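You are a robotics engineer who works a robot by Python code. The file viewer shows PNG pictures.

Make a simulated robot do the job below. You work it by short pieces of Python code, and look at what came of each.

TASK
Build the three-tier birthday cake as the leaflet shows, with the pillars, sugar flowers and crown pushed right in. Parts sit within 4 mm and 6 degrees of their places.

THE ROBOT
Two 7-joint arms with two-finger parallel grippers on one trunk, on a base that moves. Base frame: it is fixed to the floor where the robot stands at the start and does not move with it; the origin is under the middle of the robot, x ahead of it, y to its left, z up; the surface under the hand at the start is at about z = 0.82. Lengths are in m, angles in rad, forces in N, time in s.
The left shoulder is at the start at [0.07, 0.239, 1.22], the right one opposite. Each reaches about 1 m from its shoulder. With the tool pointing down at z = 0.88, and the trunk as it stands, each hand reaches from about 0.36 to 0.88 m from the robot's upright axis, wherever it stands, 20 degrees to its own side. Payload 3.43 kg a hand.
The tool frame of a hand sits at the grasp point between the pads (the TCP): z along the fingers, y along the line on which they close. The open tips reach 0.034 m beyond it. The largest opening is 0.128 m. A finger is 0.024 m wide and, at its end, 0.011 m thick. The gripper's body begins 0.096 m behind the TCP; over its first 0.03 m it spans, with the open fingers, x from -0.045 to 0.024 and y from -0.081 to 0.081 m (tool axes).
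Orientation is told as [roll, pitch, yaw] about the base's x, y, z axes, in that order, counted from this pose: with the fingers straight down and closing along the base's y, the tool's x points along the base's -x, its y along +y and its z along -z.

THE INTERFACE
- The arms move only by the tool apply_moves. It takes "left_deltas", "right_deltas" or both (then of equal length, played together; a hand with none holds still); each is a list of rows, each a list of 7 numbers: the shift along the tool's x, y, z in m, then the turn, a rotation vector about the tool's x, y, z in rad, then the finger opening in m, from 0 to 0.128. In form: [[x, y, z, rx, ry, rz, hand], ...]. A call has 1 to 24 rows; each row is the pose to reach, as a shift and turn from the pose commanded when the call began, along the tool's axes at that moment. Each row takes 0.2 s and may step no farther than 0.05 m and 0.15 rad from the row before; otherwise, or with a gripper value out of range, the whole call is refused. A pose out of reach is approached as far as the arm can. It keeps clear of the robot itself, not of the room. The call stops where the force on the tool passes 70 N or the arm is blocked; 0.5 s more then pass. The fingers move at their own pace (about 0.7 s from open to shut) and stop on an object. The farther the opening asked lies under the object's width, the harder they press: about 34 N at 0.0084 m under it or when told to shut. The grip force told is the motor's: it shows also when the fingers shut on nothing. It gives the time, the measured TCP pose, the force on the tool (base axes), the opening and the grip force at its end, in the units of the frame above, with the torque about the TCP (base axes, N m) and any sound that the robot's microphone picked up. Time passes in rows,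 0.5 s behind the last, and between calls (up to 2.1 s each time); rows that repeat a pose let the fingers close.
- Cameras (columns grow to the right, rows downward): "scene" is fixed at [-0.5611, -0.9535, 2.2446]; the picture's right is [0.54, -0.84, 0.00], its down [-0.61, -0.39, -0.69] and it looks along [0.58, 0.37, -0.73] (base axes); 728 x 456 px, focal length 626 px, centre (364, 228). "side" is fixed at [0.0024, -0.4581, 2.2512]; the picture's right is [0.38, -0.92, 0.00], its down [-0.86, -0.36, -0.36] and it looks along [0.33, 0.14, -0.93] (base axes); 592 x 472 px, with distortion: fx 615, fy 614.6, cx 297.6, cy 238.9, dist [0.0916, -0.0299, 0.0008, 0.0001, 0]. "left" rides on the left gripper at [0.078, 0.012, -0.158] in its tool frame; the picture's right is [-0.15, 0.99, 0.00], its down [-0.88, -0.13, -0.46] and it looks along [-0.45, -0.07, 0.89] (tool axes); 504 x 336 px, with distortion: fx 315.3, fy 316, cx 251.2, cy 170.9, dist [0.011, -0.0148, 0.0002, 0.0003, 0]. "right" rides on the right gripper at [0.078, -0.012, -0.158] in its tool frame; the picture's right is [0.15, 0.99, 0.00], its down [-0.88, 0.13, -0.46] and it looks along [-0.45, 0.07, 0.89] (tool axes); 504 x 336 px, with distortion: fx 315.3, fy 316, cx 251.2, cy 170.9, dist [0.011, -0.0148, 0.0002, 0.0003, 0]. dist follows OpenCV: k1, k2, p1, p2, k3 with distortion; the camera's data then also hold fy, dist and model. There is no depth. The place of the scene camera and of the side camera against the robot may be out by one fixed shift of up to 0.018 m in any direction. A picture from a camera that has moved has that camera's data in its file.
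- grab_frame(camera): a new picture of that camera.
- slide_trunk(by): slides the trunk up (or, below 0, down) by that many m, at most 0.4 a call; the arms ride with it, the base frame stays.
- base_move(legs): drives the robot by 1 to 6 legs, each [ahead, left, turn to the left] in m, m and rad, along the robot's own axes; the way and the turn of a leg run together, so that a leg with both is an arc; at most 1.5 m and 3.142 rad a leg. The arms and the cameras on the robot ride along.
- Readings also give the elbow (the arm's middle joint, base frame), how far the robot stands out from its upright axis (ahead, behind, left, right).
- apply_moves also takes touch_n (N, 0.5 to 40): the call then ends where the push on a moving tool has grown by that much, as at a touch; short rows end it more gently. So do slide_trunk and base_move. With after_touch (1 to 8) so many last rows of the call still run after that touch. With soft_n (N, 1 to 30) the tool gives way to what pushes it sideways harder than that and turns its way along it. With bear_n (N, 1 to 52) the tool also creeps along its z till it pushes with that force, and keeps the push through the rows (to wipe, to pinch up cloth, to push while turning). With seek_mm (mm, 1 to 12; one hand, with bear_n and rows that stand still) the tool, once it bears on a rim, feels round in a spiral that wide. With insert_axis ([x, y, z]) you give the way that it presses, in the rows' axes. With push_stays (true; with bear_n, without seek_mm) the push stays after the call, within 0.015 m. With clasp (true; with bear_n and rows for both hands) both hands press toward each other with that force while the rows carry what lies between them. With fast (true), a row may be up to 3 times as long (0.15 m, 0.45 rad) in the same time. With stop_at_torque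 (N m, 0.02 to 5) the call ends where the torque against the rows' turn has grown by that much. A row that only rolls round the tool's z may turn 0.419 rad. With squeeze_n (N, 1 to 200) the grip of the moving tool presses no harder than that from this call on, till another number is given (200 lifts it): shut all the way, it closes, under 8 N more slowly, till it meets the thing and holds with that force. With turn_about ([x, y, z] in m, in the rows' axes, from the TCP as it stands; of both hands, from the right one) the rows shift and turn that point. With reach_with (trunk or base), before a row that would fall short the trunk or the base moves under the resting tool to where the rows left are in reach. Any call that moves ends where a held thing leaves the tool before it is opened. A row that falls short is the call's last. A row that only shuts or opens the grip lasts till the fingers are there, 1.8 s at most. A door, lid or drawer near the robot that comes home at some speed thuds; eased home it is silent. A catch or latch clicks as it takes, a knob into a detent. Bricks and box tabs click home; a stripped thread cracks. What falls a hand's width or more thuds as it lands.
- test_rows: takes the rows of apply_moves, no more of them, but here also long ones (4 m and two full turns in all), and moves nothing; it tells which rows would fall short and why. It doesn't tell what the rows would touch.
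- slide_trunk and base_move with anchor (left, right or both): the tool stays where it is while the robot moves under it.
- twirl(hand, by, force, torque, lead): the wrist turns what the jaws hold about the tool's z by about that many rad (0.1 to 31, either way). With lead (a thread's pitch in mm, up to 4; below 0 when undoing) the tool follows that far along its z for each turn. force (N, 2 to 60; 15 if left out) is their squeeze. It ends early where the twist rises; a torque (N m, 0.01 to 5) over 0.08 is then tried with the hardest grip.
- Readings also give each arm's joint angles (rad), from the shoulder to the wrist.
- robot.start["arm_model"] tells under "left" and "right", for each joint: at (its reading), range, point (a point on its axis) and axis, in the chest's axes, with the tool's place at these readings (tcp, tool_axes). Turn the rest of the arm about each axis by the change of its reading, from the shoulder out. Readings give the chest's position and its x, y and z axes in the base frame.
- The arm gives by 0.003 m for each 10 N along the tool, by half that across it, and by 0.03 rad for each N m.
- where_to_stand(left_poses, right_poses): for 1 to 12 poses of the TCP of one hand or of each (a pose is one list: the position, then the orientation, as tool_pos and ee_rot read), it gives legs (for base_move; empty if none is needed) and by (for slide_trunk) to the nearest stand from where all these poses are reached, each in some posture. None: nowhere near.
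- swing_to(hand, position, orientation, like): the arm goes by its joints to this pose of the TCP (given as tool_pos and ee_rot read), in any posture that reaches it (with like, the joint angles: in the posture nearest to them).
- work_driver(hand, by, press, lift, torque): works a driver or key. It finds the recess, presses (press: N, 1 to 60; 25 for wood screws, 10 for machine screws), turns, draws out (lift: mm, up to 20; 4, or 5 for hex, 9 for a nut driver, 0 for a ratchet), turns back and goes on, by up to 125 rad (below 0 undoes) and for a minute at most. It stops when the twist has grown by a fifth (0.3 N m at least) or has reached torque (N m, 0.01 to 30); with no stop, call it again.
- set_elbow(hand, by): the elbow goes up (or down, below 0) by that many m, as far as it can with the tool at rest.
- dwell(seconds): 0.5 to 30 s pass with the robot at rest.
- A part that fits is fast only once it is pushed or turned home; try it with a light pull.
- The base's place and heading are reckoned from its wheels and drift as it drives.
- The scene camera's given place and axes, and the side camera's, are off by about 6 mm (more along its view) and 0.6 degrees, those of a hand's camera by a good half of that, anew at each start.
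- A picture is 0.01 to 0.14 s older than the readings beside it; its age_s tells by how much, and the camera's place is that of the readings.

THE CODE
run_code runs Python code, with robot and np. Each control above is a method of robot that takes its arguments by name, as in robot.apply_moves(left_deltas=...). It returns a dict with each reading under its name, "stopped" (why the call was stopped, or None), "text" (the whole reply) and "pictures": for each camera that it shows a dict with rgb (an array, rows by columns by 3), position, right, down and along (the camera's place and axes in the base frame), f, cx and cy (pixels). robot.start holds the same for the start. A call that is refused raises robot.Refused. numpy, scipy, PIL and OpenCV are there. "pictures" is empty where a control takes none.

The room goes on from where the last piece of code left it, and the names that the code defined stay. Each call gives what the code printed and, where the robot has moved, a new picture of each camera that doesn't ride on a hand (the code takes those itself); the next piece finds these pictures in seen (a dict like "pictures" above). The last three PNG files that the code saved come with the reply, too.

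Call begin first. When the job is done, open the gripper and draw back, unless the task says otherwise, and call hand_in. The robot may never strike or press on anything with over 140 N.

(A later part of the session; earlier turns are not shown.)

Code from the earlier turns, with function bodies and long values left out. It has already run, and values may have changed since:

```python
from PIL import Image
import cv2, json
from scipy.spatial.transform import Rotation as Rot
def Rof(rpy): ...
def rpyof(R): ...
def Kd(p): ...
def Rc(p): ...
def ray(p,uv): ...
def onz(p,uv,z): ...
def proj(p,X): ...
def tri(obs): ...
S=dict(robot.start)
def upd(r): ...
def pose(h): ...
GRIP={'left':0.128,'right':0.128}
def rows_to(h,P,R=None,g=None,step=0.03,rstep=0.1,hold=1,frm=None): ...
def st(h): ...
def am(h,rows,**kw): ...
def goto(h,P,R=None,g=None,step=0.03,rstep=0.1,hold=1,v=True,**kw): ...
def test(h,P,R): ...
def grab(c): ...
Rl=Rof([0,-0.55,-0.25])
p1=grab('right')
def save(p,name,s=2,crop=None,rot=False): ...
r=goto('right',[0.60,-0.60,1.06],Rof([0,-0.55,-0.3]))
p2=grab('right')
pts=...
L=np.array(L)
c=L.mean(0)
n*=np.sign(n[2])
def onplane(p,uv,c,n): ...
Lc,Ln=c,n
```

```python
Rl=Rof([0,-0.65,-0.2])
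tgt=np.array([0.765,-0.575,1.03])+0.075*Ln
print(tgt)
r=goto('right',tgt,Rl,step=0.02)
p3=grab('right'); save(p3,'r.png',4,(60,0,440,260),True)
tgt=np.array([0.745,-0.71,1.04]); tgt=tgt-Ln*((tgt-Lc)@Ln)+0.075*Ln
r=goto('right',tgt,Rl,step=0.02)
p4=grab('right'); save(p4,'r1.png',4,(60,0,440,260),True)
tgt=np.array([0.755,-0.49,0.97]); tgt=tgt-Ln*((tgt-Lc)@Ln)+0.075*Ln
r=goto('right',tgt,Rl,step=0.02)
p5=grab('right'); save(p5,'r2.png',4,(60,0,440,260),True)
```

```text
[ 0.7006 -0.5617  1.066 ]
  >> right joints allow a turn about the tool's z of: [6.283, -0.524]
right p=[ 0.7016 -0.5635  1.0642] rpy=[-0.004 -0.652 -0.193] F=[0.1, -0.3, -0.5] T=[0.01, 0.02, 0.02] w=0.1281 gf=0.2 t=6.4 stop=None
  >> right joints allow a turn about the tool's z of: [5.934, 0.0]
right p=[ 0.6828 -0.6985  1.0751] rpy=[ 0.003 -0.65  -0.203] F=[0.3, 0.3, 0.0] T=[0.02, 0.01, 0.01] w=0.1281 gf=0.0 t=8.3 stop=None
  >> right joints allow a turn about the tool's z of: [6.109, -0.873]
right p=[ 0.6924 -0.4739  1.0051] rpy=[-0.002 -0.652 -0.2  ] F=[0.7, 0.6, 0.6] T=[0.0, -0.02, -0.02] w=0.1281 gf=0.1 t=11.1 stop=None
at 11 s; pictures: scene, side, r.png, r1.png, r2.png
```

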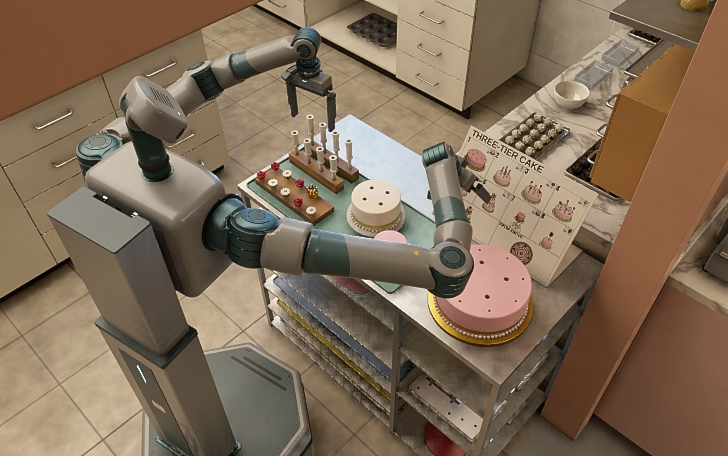

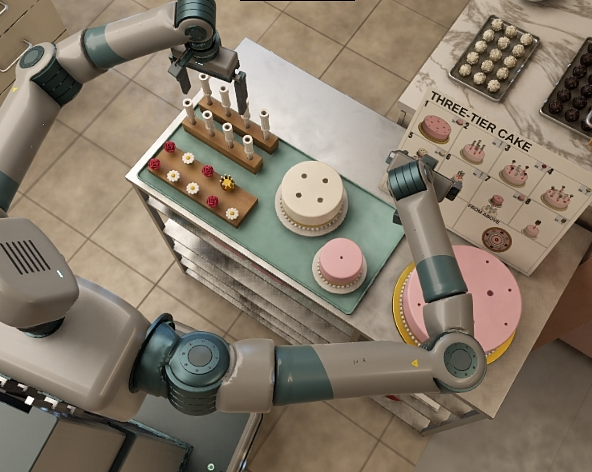

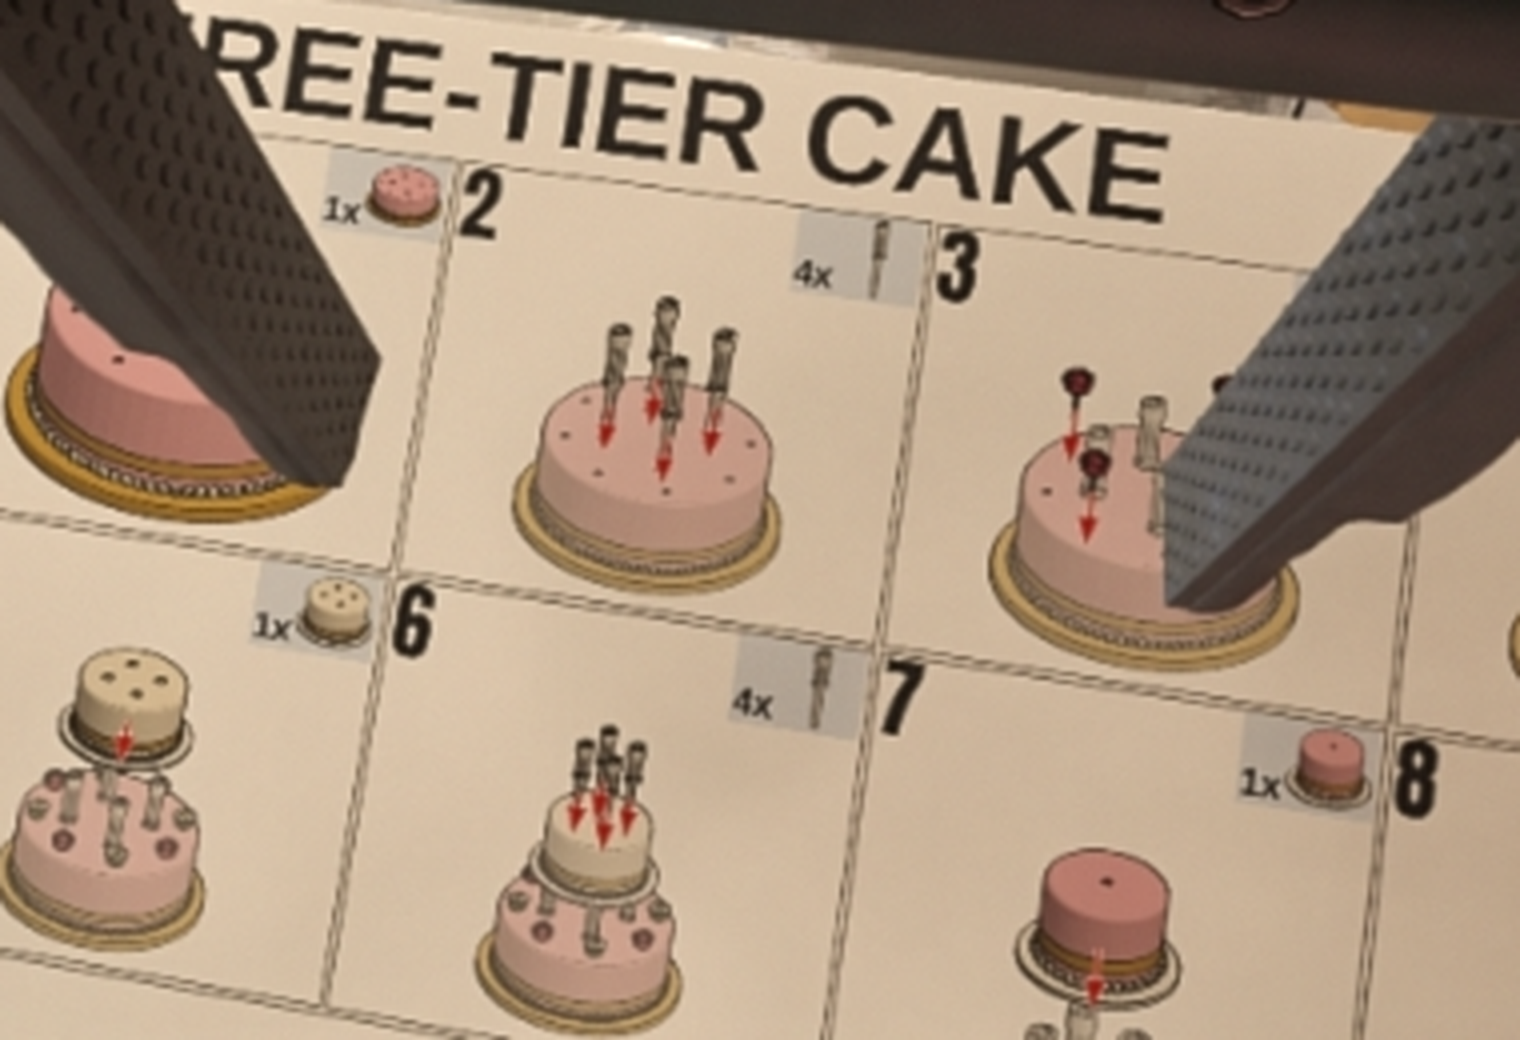

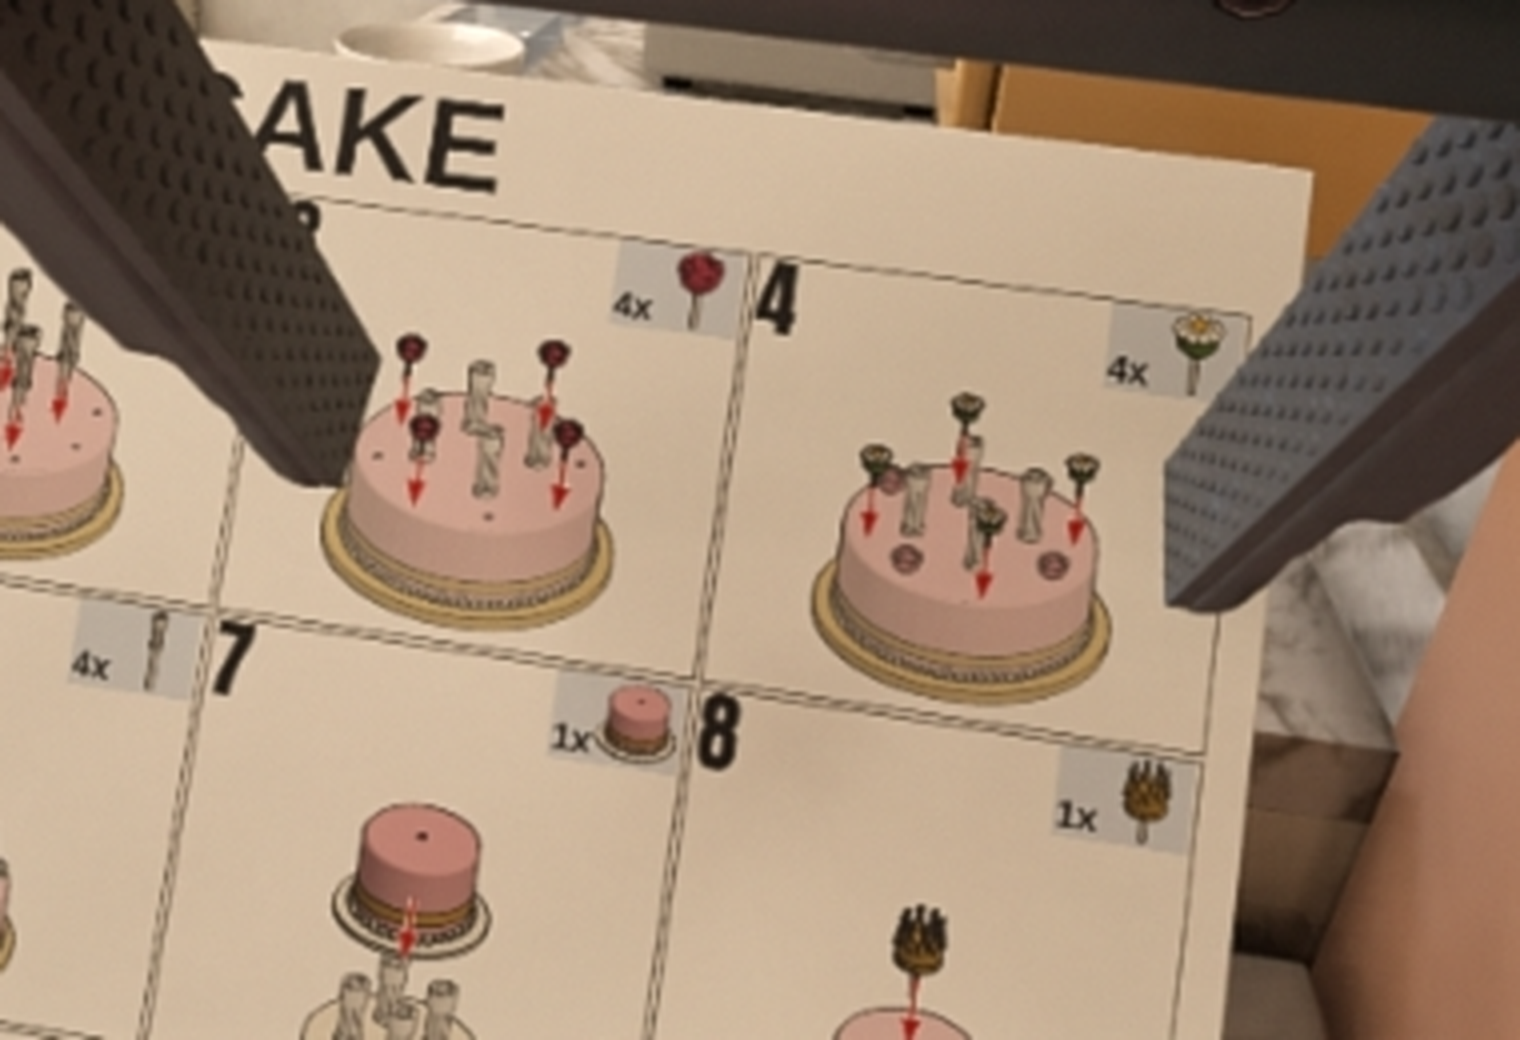

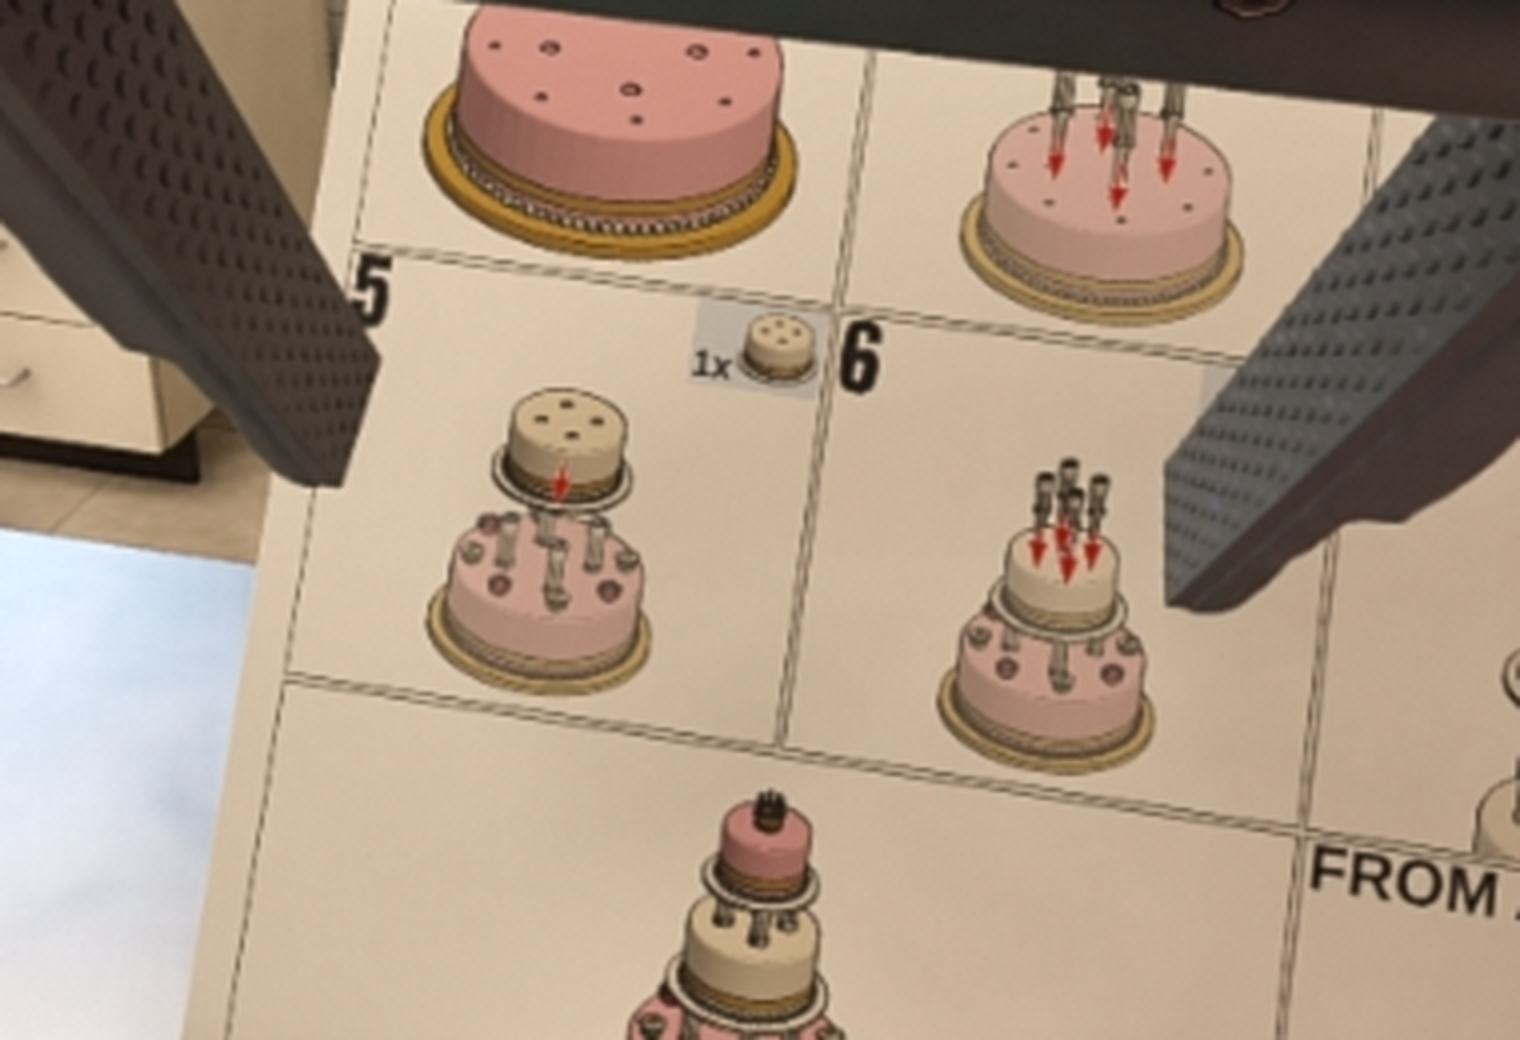

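```python
def shot(h):
    p=dict(grab(h)); p['tp'],p['tR']=pose(h); return p
goto('right',[0.58,-0.52,1.12],Rof([0,-0.2,-0.2]),v=False)
VB=[]
for P,rpy in [([0.46,-0.62,1.10],[0,0,0]),([0.46,-0.68,1.04],[0,0.15,-0.3]),([0.50,-0.60,1.06],[0,0,-0.9]),([0.52,-0.62,1.08],[0,0,-1.6]),([0.55,-0.66,1.10],[0,0,-2.4])]:
    t=test('right',P,Rof(rpy))
    if 'every row' not in t: print(t); continue
    goto('right',P,Rof(rpy),hold=3); VB.append(shot('right'))
def mosaic(ps,name,cols=2,s=1.5):
    ims=[cv2.resize(p['rgb'] if isinstance(p,dict) else p,None,fx=s,fy=s,interpolation=cv2.INTER_CUBIC) for p in ps]
    while len(ims)%cols: ims.append(np.zeros_like(ims[0]))
    Image.fromarray(np.vstack([np.hstack(ims[i:i+cols]) for i in range(0,len(ims),cols)])).save(name)
mosaic(VB,'m.png')
```

```text
>> right joints allow a turn about the tool's z of: [5.411, -0.524]
  >> right joints allow a turn about the tool's z of: [5.76, 0.0]
right p=[ 0.4598 -0.6185  1.1002] rpy=[-0.003  0.001 -0.003] F=[-0.4, 0.0, -0.3] T=[0.02, 0.04, -0.02] w=0.1281 gf=0.1 t=14.8 stop=None
  >> right joints allow a turn about the tool's z of: [5.76, -0.175]
right p=[ 0.4604 -0.6791  1.0388] rpy=[-0.001  0.156 -0.295] F=[0.6, 0.8, -0.1] T=[0.04, 0.01, 0.0] w=0.1281 gf=0.0 t=16.5 stop=None
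  >> right joints allow a turn about the tool's z of: [4.887, -1.047]
right p=[ 0.5019 -0.6002  1.0593] rpy=[ 0.005  0.003 -0.904] F=[-0.6, -0.1, -0.5] T=[0.0, -0.03, 0.0] w=0.1281 gf=0.1 t=18.6 stop=None
  >> right joints allow a turn about the tool's z of: [4.363, -1.571]
right p=[ 0.5202 -0.6195  1.0801] rpy=[ 0.001 -0.004 -1.598] F=[0.3, -0.3, 0.5] T=[0.01, 0.04, 0.02] w=0.1281 gf=0.1 t=20.7 stop=None
  >> right joints allow a turn about the tool's z of: [3.665, -2.269]
right p=[ 0.5495 -0.6614  1.1005] rpy=[-0.003 -0.003 -2.407] F=[-0.4, 0.0, -0.2] T=[0.04, -0.02, -0.01] w=0.1281 gf=0.1 t=23.2 stop=None
at 23 s; pictures: scene, side, m.png
```

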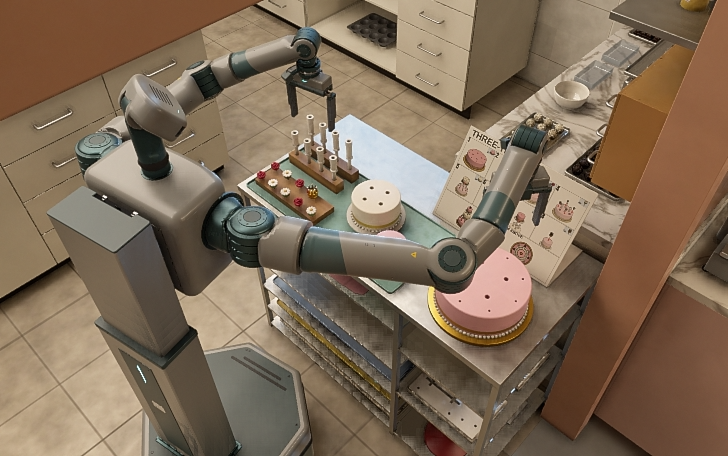

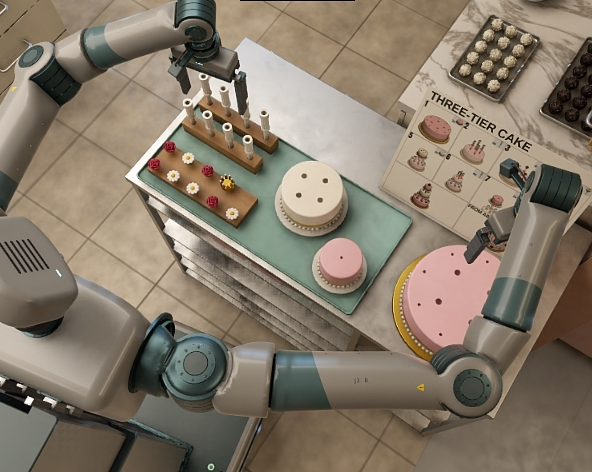

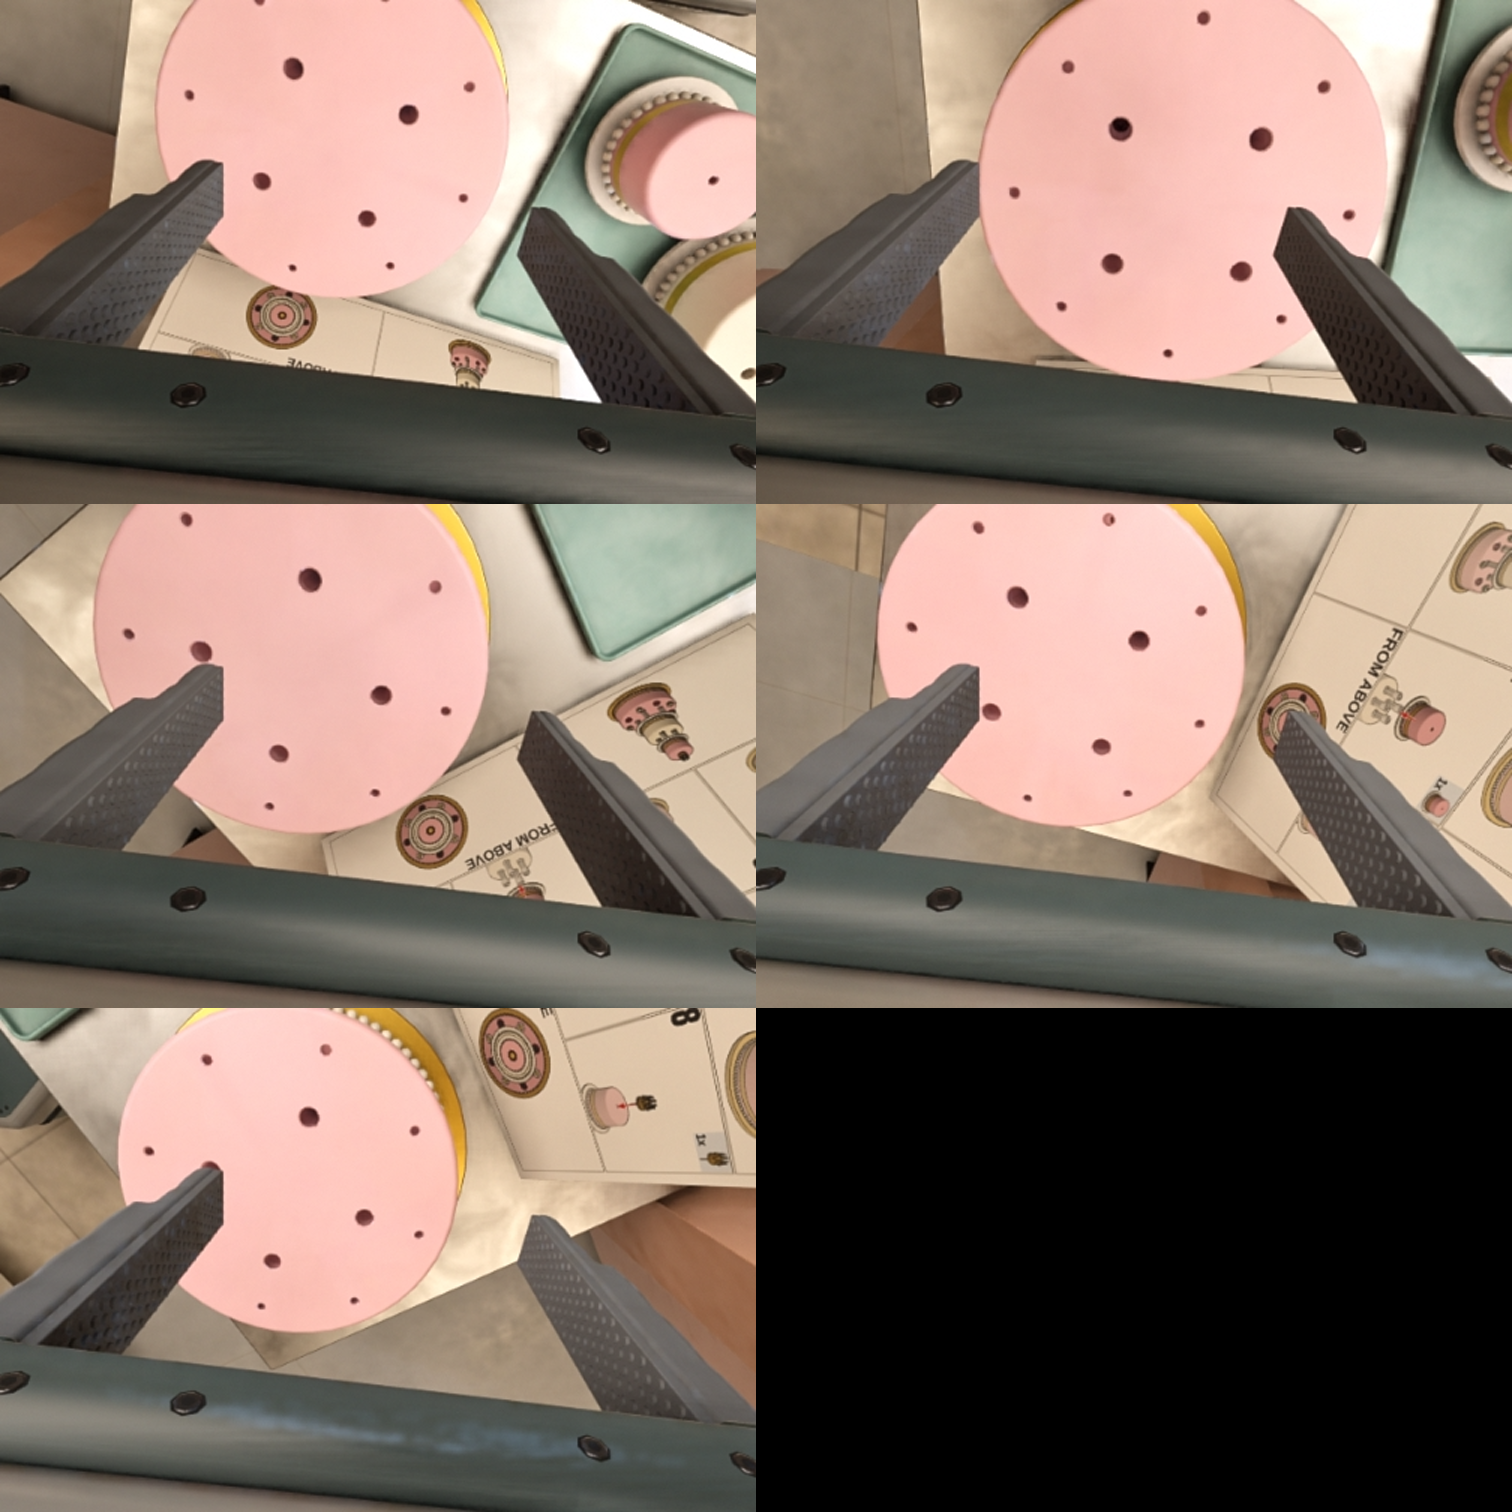

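```python
from scipy.optimize import least_squares
from scipy import ndimage as ndi
def blob(p,uv,rad,frac=None):
    # dark hole near uv; edge by steepest rise along rays, ellipse fit
    g=p['rgb'].astype(float)@np.array([.3,.5,.2]); c=np.array(uv,float)
    for it in range(3):
        ang=np.linspace(0,2*np.pi,32,endpoint=False); rr=np.arange(0,rad*1.7+2.5,0.1)
        xs=c[0]+np.outer(np.cos(ang),rr); ys=c[1]+np.outer(np.sin(ang),rr)
        if xs.min()<0 or ys.min()<0 or xs.max()>g.shape[1]-1 or ys.max()>g.shape[0]-1: return None
        v=ndi.map_coordinates(g,[ys,xs],order=3); bg=np.median(v[:,-8:])
        if np.any(v[:,-1]<0.8*bg): return None
        E=[]
        for i in range(len(ang)):
            d=np.gradient(ndi.gaussian_filter1d(v[i],3)); d[rr<rad*0.35]=0; j=np.argmax(d); E.append([xs[i,j],ys[i,j]])
        (cx,cy),(a,b),th=cv2.fitEllipse(np.array(E,np.float32)); c=np.array([cx,cy])
    return c,max(a,b)
def finddark(p,z,cen,rmax):
    g=(p['rgb'].astype(float)@np.array([.3,.5,.2])).astype(np.uint8); bg=cv2.medianBlur(g,31)
    m=(g<0.8*bg).astype(np.uint8); n,lab,stt,ce=cv2.connectedComponentsWithStats(m); out=[]
    for i in range(1,n):
        if 8<stt[i,4]<500:
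            X=onz(p,ce[i],z)
            if np.linalg.norm(X[:2]-cen)<rmax:
                b=blob(p,ce[i],np.sqrt(stt[i,4]/np.pi))
                if b is not None: out.append((b[0],b[1],onz(p,b[0],z)))
    return out
print(tri([(VB[0],(408/1.5,114/1.5)),(VB[1],((1261-756)/1.5,138/1.5)),(VB[2],(310/1.5,(579-504)/1.5))]))
for p in VB:
    o=finddark(p,0.92,np.array([0.48,-0.65]),0.14)
    print([(np.round(x[2][:2],4).tolist(),round(x[1]*np.linalg.norm(x[2]-p['position'])/315*1000,1)) for x in o])
    print(p['tR'].T@(p['position']-p['tp']), (p['tR'].T@Rc(p)).T.ravel())
```

```text
(array([ 0.4416, -0.5972,  0.9168]), [2.2, 1.6, 1.1])
[([0.4227, -0.6807], np.float64(16.2)), ([0.4173, -0.5624], np.float64(8.1)), ([0.4494, -0.7498], np.float64(7.9)), ([0.4409, -0.5998], np.float64(14.4)), ([0.5034, -0.6989], np.float64(14.5)), ([0.4949, -0.5487], np.float64(6.8)), ([0.5218, -0.6181], np.float64(13.5)), ([0.5595, -0.594], np.float64(6.5)), ([0.5729, -0.6721], np.float64(5.8))]
[ 0.0766 -0.0108 -0.1564] [ 0.1453  0.9894  0.0009 -0.8809  0.1298 -0.4552 -0.4505  0.0653  0.8904]
[([0.3721, -0.6242], np.float64(8.3)), ([0.3855, -0.7024], np.float64(7.6)), ([0.4177, -0.5591], np.float64(8.8)), ([0.406, -0.753], np.float64(8.0)), ([0.4233, -0.6786], np.float64(14.4)), ([0.4415, -0.5971], np.float64(15.5)), ([0.4503, -0.7482], np.float64(7.6)), ([0.4959, -0.5452], np.float64(8.5)), ([0.5046, -0.6969], np.float64(13.6)), ([0.523, -0.6153], np.float64(14.8)), ([0.5286, -0.7348], np.float64(6.7)), ([0.5611, -0.5912], np.float64(7.1)), ([0.5746, -0.6698], np.float64(6.2))]
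[ 0.077  -0.0116 -0.1583] [ 0.1467  0.9892 -0.0005 -0.8808  0.1303 -0.4552 -0.4502  0.0672  0.8904]
[([0.3723, -0.6232], np.float64(8.6)), ([0.4416, -0.5962], np.float64(15.5)), ([0.4956, -0.5446], np.float64(8.1)), ([0.3858, -0.7012], np.float64(8.3)), ([0.5229, -0.6144], np.float64(13.8)), ([0.5608, -0.5905], np.float64(6.7)), ([0.5046, -0.6958], np.float64(14.1)), ([0.5743, -0.6688], np.float64(6.3)), ([0.5285, -0.7338], np.float64(6.4)), ([0.5768, -0.7192], np.float64(10.7))]
[ 0.0777 -0.0106 -0.1599] [ 0.1465  0.9892  0.0002 -0.8813  0.1307 -0.454  -0.4492  0.0663  0.891 ]
[([0.4959, -0.5448], np.float64(8.9)), ([0.4186, -0.5584], np.float64(8.9)), ([0.4423, -0.5959], np.float64(15.8)), ([0.5606, -0.5901], np.float64(7.6)), ([0.3733, -0.6229], np.float64(8.1)), ([0.5229, -0.6142], np.float64(14.1)), ([0.574, -0.6682], np.float64(7.0)), ([0.5048, -0.6951], np.float64(13.7)), ([0.6021, -0.7058], np.float64(4.7)), ([0.5987, -0.7075], np.float64(10.9)), ([0.5288, -0.7328], np.float64(6.7)), ([0.4511, -0.7462], np.float64(6.4))]
[ 0.0768 -0.012  -0.1582] [ 0.145   0.9894 -0.0009 -0.882   0.1288 -0.4534 -0.4485  0.0665  0.8913]
[([0.5615, -0.5905], np.float64(8.4)), ([0.4968, -0.5451], np.float64(8.9)), ([0.6014, -0.6643], np.float64(7.9)), ([0.5238, -0.6146], np.float64(15.3)), ([0.5748, -0.6685], np.float64(6.9)), ([0.4187, -0.559], np.float64(7.8)), ([0.5055, -0.6959], np.float64(13.7)), ([0.5484, -0.7469], np.float64(9.2)), ([0.5292, -0.7337], np.float64(6.9)), ([0.4243, -0.6777], np.float64(14.0)), ([0.451, -0.7473], np.float64(6.4)), ([0.3865, -0.7019], np.float64(6.3))]
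[ 0.0776 -0.0127 -0.1591] [ 0.1476  0.989   0.0008 -0.8807  0.1318 -0.4549 -0.45    0.0664  0.8906]
at 23 s; pictures: none, as the robot has not moved
```

```python
for i in range(2):
    upd(robot.dwell(seconds=0.5)); p=shot('right'); print(st('right')); print(p['position'],p['tR'].T@(p['position']-p['tp']),(p['tR'].T@Rc(p)).T.ravel())
print(VB[-1]['position'])
H0=np.array([[0.4235,-0.6785],[0.4415,-0.597],[0.523,-0.615],[0.5046,-0.696],
 [0.3725,-0.6235],[0.418,-0.559],[0.496,-0.545],[0.561,-0.591],[0.5743,-0.669],[0.5287,-0.7337],[0.4507,-0.7475],[0.386,-0.702]])
def getobs(V,H0,z=0.917):
    obs=[]
    for i,p in enumerate(V):
        for uv,d,X in finddark(p,z,H0.mean(0),0.13):
            dd=np.linalg.norm(H0-X[:2],axis=1); j=dd.argmin()
            if dd[j]<0.007: obs.append((i,j,uv))
    return obs
obsB=getobs(VB,H0); print(len(obsB))
def corr(p,m,dv=None):
    q=dict(p); Rr=Rc(p); pos=np.array(p['position'])+Rr@m[:3]; Rr=Rr@Rot.from_rotvec(m[3:6]).as_matrix()
    if dv is not None: pos=pos+dv[:3]; Rr=Rot.from_rotvec(dv[3:]).as_matrix()@Rr
    q['position']=pos; q['right'],q['down'],q['along']=Rr.T; return q
def BA(V,obs,X0,m0=None,sp=0.0005,sr=0.001,fixm=False,spx=0.3):
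    nV=len(V);nX=len(X0)
    def un(x): return (m0 if fixm else x[:6]),x[6:6+6*nV].reshape(nV,6),x[6+6*nV:].reshape(nX,3)
    oi=np.array([o[0] for o in obs]);oj=np.array([o[1] for o in obs]);ouv=np.array([o[2] for o in obs])
    def f(x):
        m,dv,X=un(x); r=np.zeros((len(obs),2))
        for i in range(nV):
            k=oi==i
            if k.any(): r[k]=proj(corr(V[i],m,dv[i]),X[oj[k]])-ouv[k]
        return np.r_[r.ravel()/spx,(dv/([sp]*3+[sr]*3)).ravel(),x[:6]/([0.003]*3+[0.006]*3),(X-X0).ravel()/0.1]
    s=least_squares(f,np.r_[np.zeros(6),np.zeros(6*nV),np.array(X0).ravel()],x_scale=0.001,loss='soft_l1',f_scale=2)
    m,dv,X=un(s.x); rms=np.sqrt(np.mean((s.fun[:2*len(obs)]*spx)**2))
    sd=np.sqrt(np.diag(np.linalg.inv(s.jac.T@s.jac)))
    return m,dv,X,rms,sd
m,dv,X,rms,sd_=BA(VB,obsB,np.c_[H0,np.full(12,0.917)])
print(m,sd_[:6],rms);print(dv);print(X); print(sd_[-3:])
```

```text
right p=[ 0.5496 -0.6613  1.1004] rpy=[-0.001 -0.003 -2.406] F=[0.1, 0.0, 0.5] T=[0.02, 0.0, 0.02] w=0.1281 gf=0.1 t=23.7 stop=None
[ 0.5991 -0.5997  1.2593] [ 0.0776 -0.0126 -0.1591] [ 0.148   0.989   0.0025 -0.8806  0.1329 -0.4549 -0.4503  0.0651  0.8905]
right p=[ 0.5495 -0.6614  1.1004] rpy=[-0.001 -0.003 -2.406] F=[0.5, 0.1, -0.4] T=[0.0, -0.01, 0.01] w=0.1281 gf=0.0 t=24.2 stop=None
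[ 0.5991 -0.5998  1.2593] [ 0.0776 -0.0125 -0.1591] [ 0.148   0.989   0.0025 -0.8805  0.133  -0.4549 -0.4503  0.0651  0.8905]
[ 0.5992 -0.6     1.2594]
50
[ 0.0007  0.0033  0.0027  0.0036 -0.0013 -0.0026] [0.0011 0.0016 0.0028 0.0031 0.0033 0.0052] 0.07789624989125445
[[ 0.0002  0.0007  0.0004  0.0008 -0.0004  0.0005]
 [-0.0002  0.     -0.0002 -0.0001  0.0003  0.0001]
 [-0.0004 -0.0009 -0.0004 -0.0007  0.0006 -0.0002]
 [ 0.0001 -0.0001  0.0006 -0.0004  0.     -0.0001]
 [ 0.0003  0.0001 -0.0004  0.0004 -0.0007 -0.0003]]
[[ 0.4257 -0.6787  0.9235]
 [ 0.4435 -0.5987  0.9232]
 [ 0.5234 -0.6165  0.9232]
 [ 0.5056 -0.6966  0.9232]
 [ 0.3753 -0.6255  0.9235]
 [ 0.42   -0.5617  0.9238]
 [ 0.4965 -0.548   0.9234]
 [ 0.5605 -0.5928  0.9233]
 [ 0.5739 -0.6697  0.9234]
 [ 0.5291 -0.7336  0.9235]
 [ 0.4524 -0.747   0.9233]
 [ 0.3887 -0.7023  0.9234]]
[0.0011 0.0008 0.0037]
at 24 s; pictures: scene, side
```

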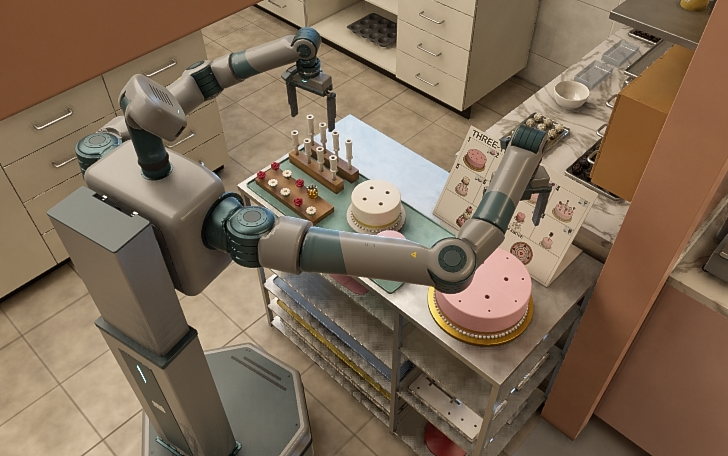

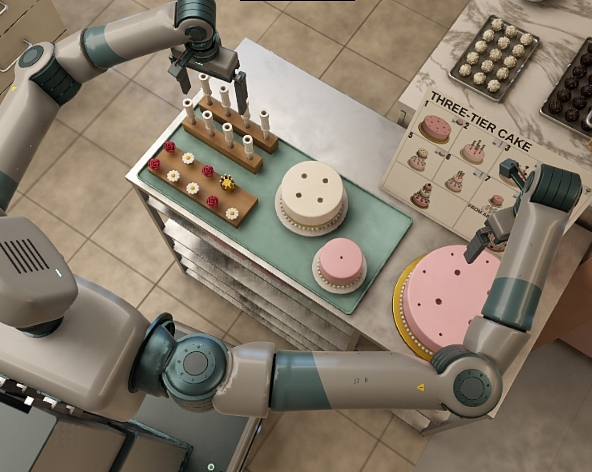

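```python
HB=X.copy(); MR=m.copy()
_am=am
CMD={h:pose(h) for h in('left','right')}
def am(h,rows,**kw):
    rows=[[float(x) for x in r] for r in rows]
    r=upd(robot.apply_moves(**{h+'_deltas':rows},**kw)); GRIP[h]=rows[-1][6]
    p0,Rr=CMD[h]; l=np.array(rows[-1]); pn=p0+Rr@l[:3]; Rn=Rr@Rot.from_rotvec(l[3:6]).as_matrix()
    pm,Rm=pose(h); e=Rot.from_matrix(Rn.T@Rm).as_rotvec()
    if r['stopped'] or any(k in kw for k in('bear_n','soft_n','turn_about')) or np.linalg.norm(pm-pn)>0.012 or np.linalg.norm(e)>0.04: CMD[h]=(pm,Rm)
    else: CMD[h]=(pn,Rn)
    ex=[l for l in r['text'].split('\n') if l.strip() and not any(l.startswith(x) for x in ('left_','right_','time','trunk travel','robot x','stands out','chest','right joints','left joints'))]
    if ex: print('  >>',' | '.join(ex))
    return r
def goto(h,P,R=None,g=None,step=0.03,rstep=0.1,hold=2,v=True,**kw):
    if R is None: R=CMD[h][1]
    while True:
        rows=rows_to(h,P,R,g,step,rstep,hold,frm=CMD[h])
        if len(rows)<=24:
            r=am(h,rows,**kw);break
        r=am(h,rows[:min(22,len(rows)-hold-1)],**kw)
        if r['stopped']: break
    if v: print(st(h),'err mm',np.round((pose(h)[0]-P)*1000,1))
    return r
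goto('left',[0.55,0.33,1.14],Rof([0,0,0]))
VM=[]
for P,rpy in [([0.56,-0.40,1.10],[0,0,-1.6]),([0.55,-0.30,1.08],[0,0,-0.8]),([0.50,-0.28,1.08],[0,0,0]),([0.56,-0.24,1.04],[0,0.1,-0.2])]:
    t=test('right',P,Rof(rpy))
    if 'every row' not in t: print(t); continue
    goto('right',P,Rof(rpy),hold=3); VM.append(shot('right'))
mosaic(VM,'m.png')
```

```text
left p=[0.5466 0.3296 1.1393] rpy=[ 0.001 -0.001  0.   ] F=[0.1, 0.4, 0.6] T=[0.02, 0.05, 0.02] w=0.1279 gf=0.0 t=27.9 stop=None err mm [-3.4 -0.4 -0.7]
right p=[ 0.5603 -0.4002  1.1005] rpy=[ 0.     0.003 -1.594] F=[0.5, 0.4, 0.3] T=[0.0, -0.02, 0.01] w=0.1281 gf=0.0 t=31.1 stop=None err mm [ 0.3 -0.2  0.5]
right p=[ 0.549  -0.2975  1.0815] rpy=[ 0.002 -0.002 -0.796] F=[0.3, -0.2, -0.1] T=[0.0, 0.03, 0.04] w=0.1281 gf=0.1 t=33.5 stop=None err mm [-1.   2.5  1.5]
right p=[ 0.4984 -0.2786  1.0826] rpy=[-0.001 -0.005  0.   ] F=[0.1, -1.0, 0.3] T=[-0.02, -0.06, 0.0] w=0.1281 gf=0.0 t=36.0 stop=None err mm [-1.6  1.4  2.6]
right p=[ 0.5579 -0.2374  1.0415] rpy=[ 0.002  0.1   -0.197] F=[1.0, -0.8, 0.2] T=[0.02, -0.02, 0.0] w=0.1281 gf=0.0 t=37.3 stop=None err mm [-2.1  2.6  1.5]
at 37 s; pictures: scene, side, m.png
```

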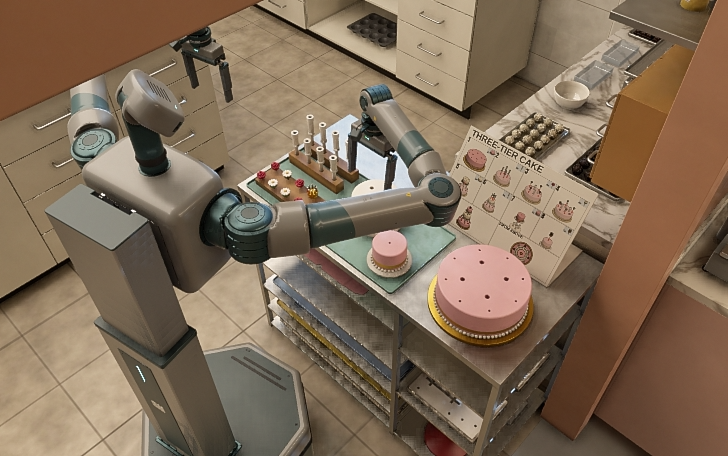

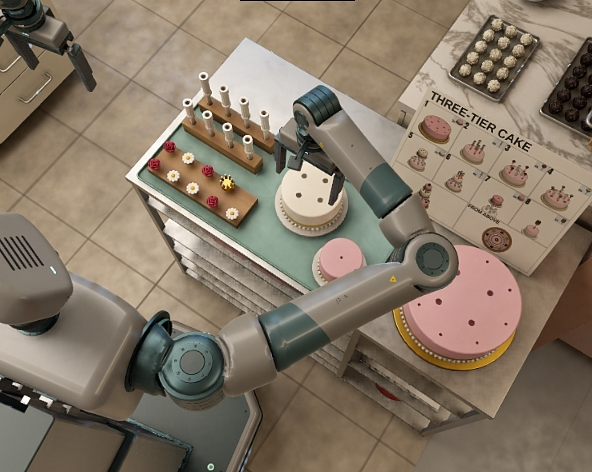

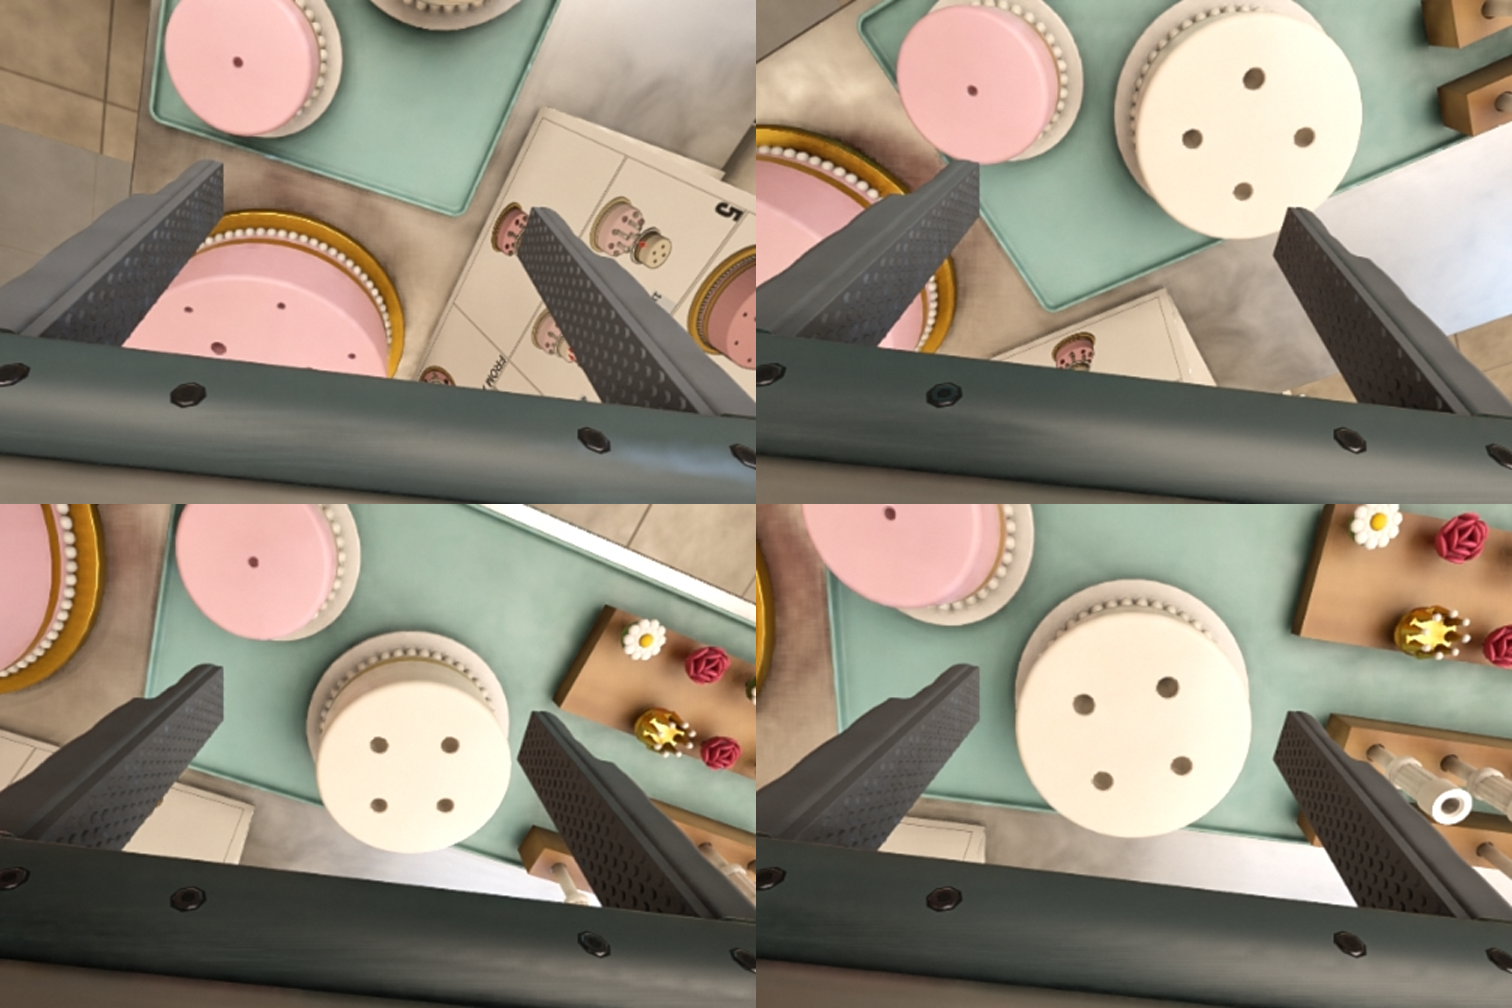

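```python
def C(p): return corr(p,MR)
def mz(i,x,y,cols=2,s=1.5): return np.array([(x-(i%cols)*504*s+.5)/s-.5,(y-(i//cols)*336*s+.5)/s-.5])
pts={0:{4:(238,62)},1:{0:(1254,78),1:(1304,137),2:(1242,191),3:(1192,139),4:(972,91)},2:{0:(450,745),1:(445,805),2:(379,805),3:(379,745),4:(253,562)},3:{0:(1168,687),1:(1181,765),2:(1102,781),3:(1083,704)}}
obsM=[]
for i,d in pts.items():
    for j,xy in d.items():
        b=blob(VM[i],mz(i,*xy),3.5 if j==4 else 6.5)
        if b: obsM.append((i,j,b[0]))
X0=[tri([(C(VM[i]),uv) for i,jj,uv in obsM if jj==j])[0] for j in range(5)]
m,dv,X,rms,sd_=BA(VB+VM,obsB+[(i+5,j+12,uv) for i,j,uv in obsM],np.r_[HB,X0])
print(m,sd_[:6],rms);print(dv);print(X)
MR=m.copy();HB=X[:12];HM=X[12:16];HT=X[16]
cm=HM.mean(0);print(cm,np.linalg.norm(HM-cm,axis=1),np.degrees(np.arctan2(*(HM-cm)[:,1::-1].T)))
cb=HB.mean(0);print(cb,np.linalg.norm(HB-cb,axis=1),np.degrees(np.arctan2(*(HB-cb)[:,1::-1].T)))
for i,xy in [(3,(1016,720)),(3,(1251,720)),(3,(1140,837)),(3,(1140,613)),(1,(1362,120)),(1,(1250,238))]: print('mid r',np.linalg.norm(onz(C(VM[i]),mz(i,*xy),cm[2]-0.002)[:2]-cm[:2]))
for i,xy in [(1,(897,75)),(1,(980,163)),(0,(165,55)),(0,(240,136))]: print('top r',np.linalg.norm(onz(C(VM[i]),mz(i,*xy),HT[2]-0.002)[:2]-HT[:2]))
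for z in (0.83,0.84,0.85):
  print(z,[round(np.linalg.norm(onz(C(VM[i]),mz(i,*xy),z)[:2]-cm[:2]),4) for i,xy in [(3,(1135,580)),(2,(410,631)),(2,(307,730)),(2,(508,715)),(1,(1115,110)),(0,(445,31))]],[round(np.linalg.norm(onz(C(VM[i]),mz(i,*xy),z)[:2]-HT[:2]),4) for i,xy in [(0,(342,60)),(1,(1083,70)),(2,(360,550)),(3,(950,625))]])
VP=[]
for P,rpy in [([0.56,-0.08,1.08],[0,0,-0.2]),([0.50,0.02,1.04],[0,0,-0.2]),([0.62,0.05,1.06],[0,0,-0.2]),([0.70,-0.02,1.06],[0,0,-0.2])]:
    t=test('right',P,Rof(rpy))
    if 'every row' not in t: print(t); continue
    goto('right',P,Rof(rpy),hold=3); VP.append(shot('right'))
mosaic(VP,'m.png')
```

```text
[ 0.0012  0.0024  0.0042  0.0036 -0.0033  0.0013] [0.001  0.0015 0.0028 0.003  0.003  0.0041] 0.07530173569629767
[[ 0.0002  0.0008  0.0004  0.0009 -0.0004  0.0005]
 [-0.0002 -0.     -0.0003 -0.0001  0.0003  0.0001]
 [-0.0004 -0.0009 -0.0004 -0.0007  0.0005 -0.0001]
 [ 0.     -0.0001  0.0006 -0.0004  0.     -0.0001]
 [ 0.0003  0.0001 -0.0003  0.0003 -0.0006 -0.0002]
 [-0.0001  0.      0.      0.      0.0001 -0.    ]
 [ 0.0003  0.0001  0.0001  0.0002 -0.0004 -0.0002]
 [ 0.0002 -0.0004  0.     -0.0005 -0.0003 -0.0001]
 [-0.0004  0.0003 -0.0001  0.0003  0.0005  0.0001]]
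[[ 0.4253 -0.6784  0.9208]
 [ 0.4435 -0.5983  0.9205]
 [ 0.5236 -0.6165  0.9206]
 [ 0.5053 -0.6967  0.9206]
 [ 0.375  -0.6248  0.9209]
 [ 0.4201 -0.5611  0.9211]
 [ 0.4969 -0.5476  0.9207]
 [ 0.5609 -0.5928  0.9206]
 [ 0.5739 -0.67    0.9208]
 [ 0.5288 -0.7339  0.9208]
 [ 0.4518 -0.7471  0.9207]
 [ 0.3881 -0.702   0.9208]
 [ 0.5625 -0.2148  0.9222]
 [ 0.6134 -0.2074  0.9234]
 [ 0.6215 -0.2587  0.9225]
 [ 0.5703 -0.2663  0.9217]
 [ 0.4598 -0.3645  0.908 ]]
[ 0.5919 -0.2368  0.9225] [0.0367 0.0364 0.0368 0.0366] [ 143.1882   53.8061  -36.5276 -126.2569]
[ 0.4744 -0.6474  0.9207] [0.0581 0.0581 0.0581 0.0581 0.102  0.102  0.1023 0.1023 0.102  0.1022 0.1022 0.1022] [-147.7435  122.1933   32.2157  -57.8823  167.1864  122.1611   77.2998   32.2797  -12.8021  -57.863  -102.8117 -147.7358]
mid r 0.07405285345480583
mid r 0.0736323307202828
mid r 0.07480609004180247
mid r 0.07261198589978383
mid r 0.07393602141149495
mid r 0.07380470206360178
top r 0.04959804785829438
top r 0.04922443167445496
top r 0.04950082159232756
top r 0.05090622244219176
0.83 [np.float64(0.0895), np.float64(0.0891), np.float64(0.0924), np.float64(0.095), np.float64(0.091), np.float64(0.0938)] [np.float64(0.0662), np.float64(0.0657), np.float64(0.0671), np.float64(0.0675)]
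0.84 [np.float64(0.0895), np.float64(0.0912), np.float64(0.0908), np.float64(0.0927), np.float64(0.0907), np.float64(0.0935)] [np.float64(0.0668), np.float64(0.0668), np.float64(0.0675), np.float64(0.0664)]
0.85 [np.float64(0.0896), np.float64(0.0933), np.float64(0.0894), np.float64(0.0906), np.float64(0.0904), np.float64(0.0932)] [np.float64(0.0675), np.float64(0.0679), np.float64(0.0678), np.float64(0.0656)]
right p=[ 0.5572 -0.0776  1.0787] rpy=[ 0.003  0.001 -0.2  ] F=[-0.5, 0.3, -0.6] T=[0.04, 0.02, 0.01] w=0.1281 gf=0.1 t=39.3 stop=None err mm [-2.8  2.4 -1.3]
right p=[0.4979 0.0189 1.041 ] rpy=[ 0.003  0.003 -0.2  ] F=[-0.1, -0.2, 0.5] T=[0.02, 0.02, 0.01] w=0.1281 gf=0.0 t=41.8 stop=None err mm [-2.1 -1.1  1. ]
right p=[0.6176 0.0532 1.0626] rpy=[ 0.003  0.003 -0.2  ] F=[-0.1, 0.7, 0.5] T=[0.01, -0.04, -0.01] w=0.1281 gf=0.0 t=43.7 stop=None err mm [-2.4  3.2  2.6]
right p=[ 0.6969 -0.0173  1.0623] rpy=[ 0.003  0.003 -0.2  ] F=[-0.9, -0.3, 0.5] T=[0.01, -0.01, -0.02] w=0.1281 gf=0.1 t=45.1 stop=None err mm [-3.1  2.7  2.3]
at 45 s; pictures: scene, side, m.png
```

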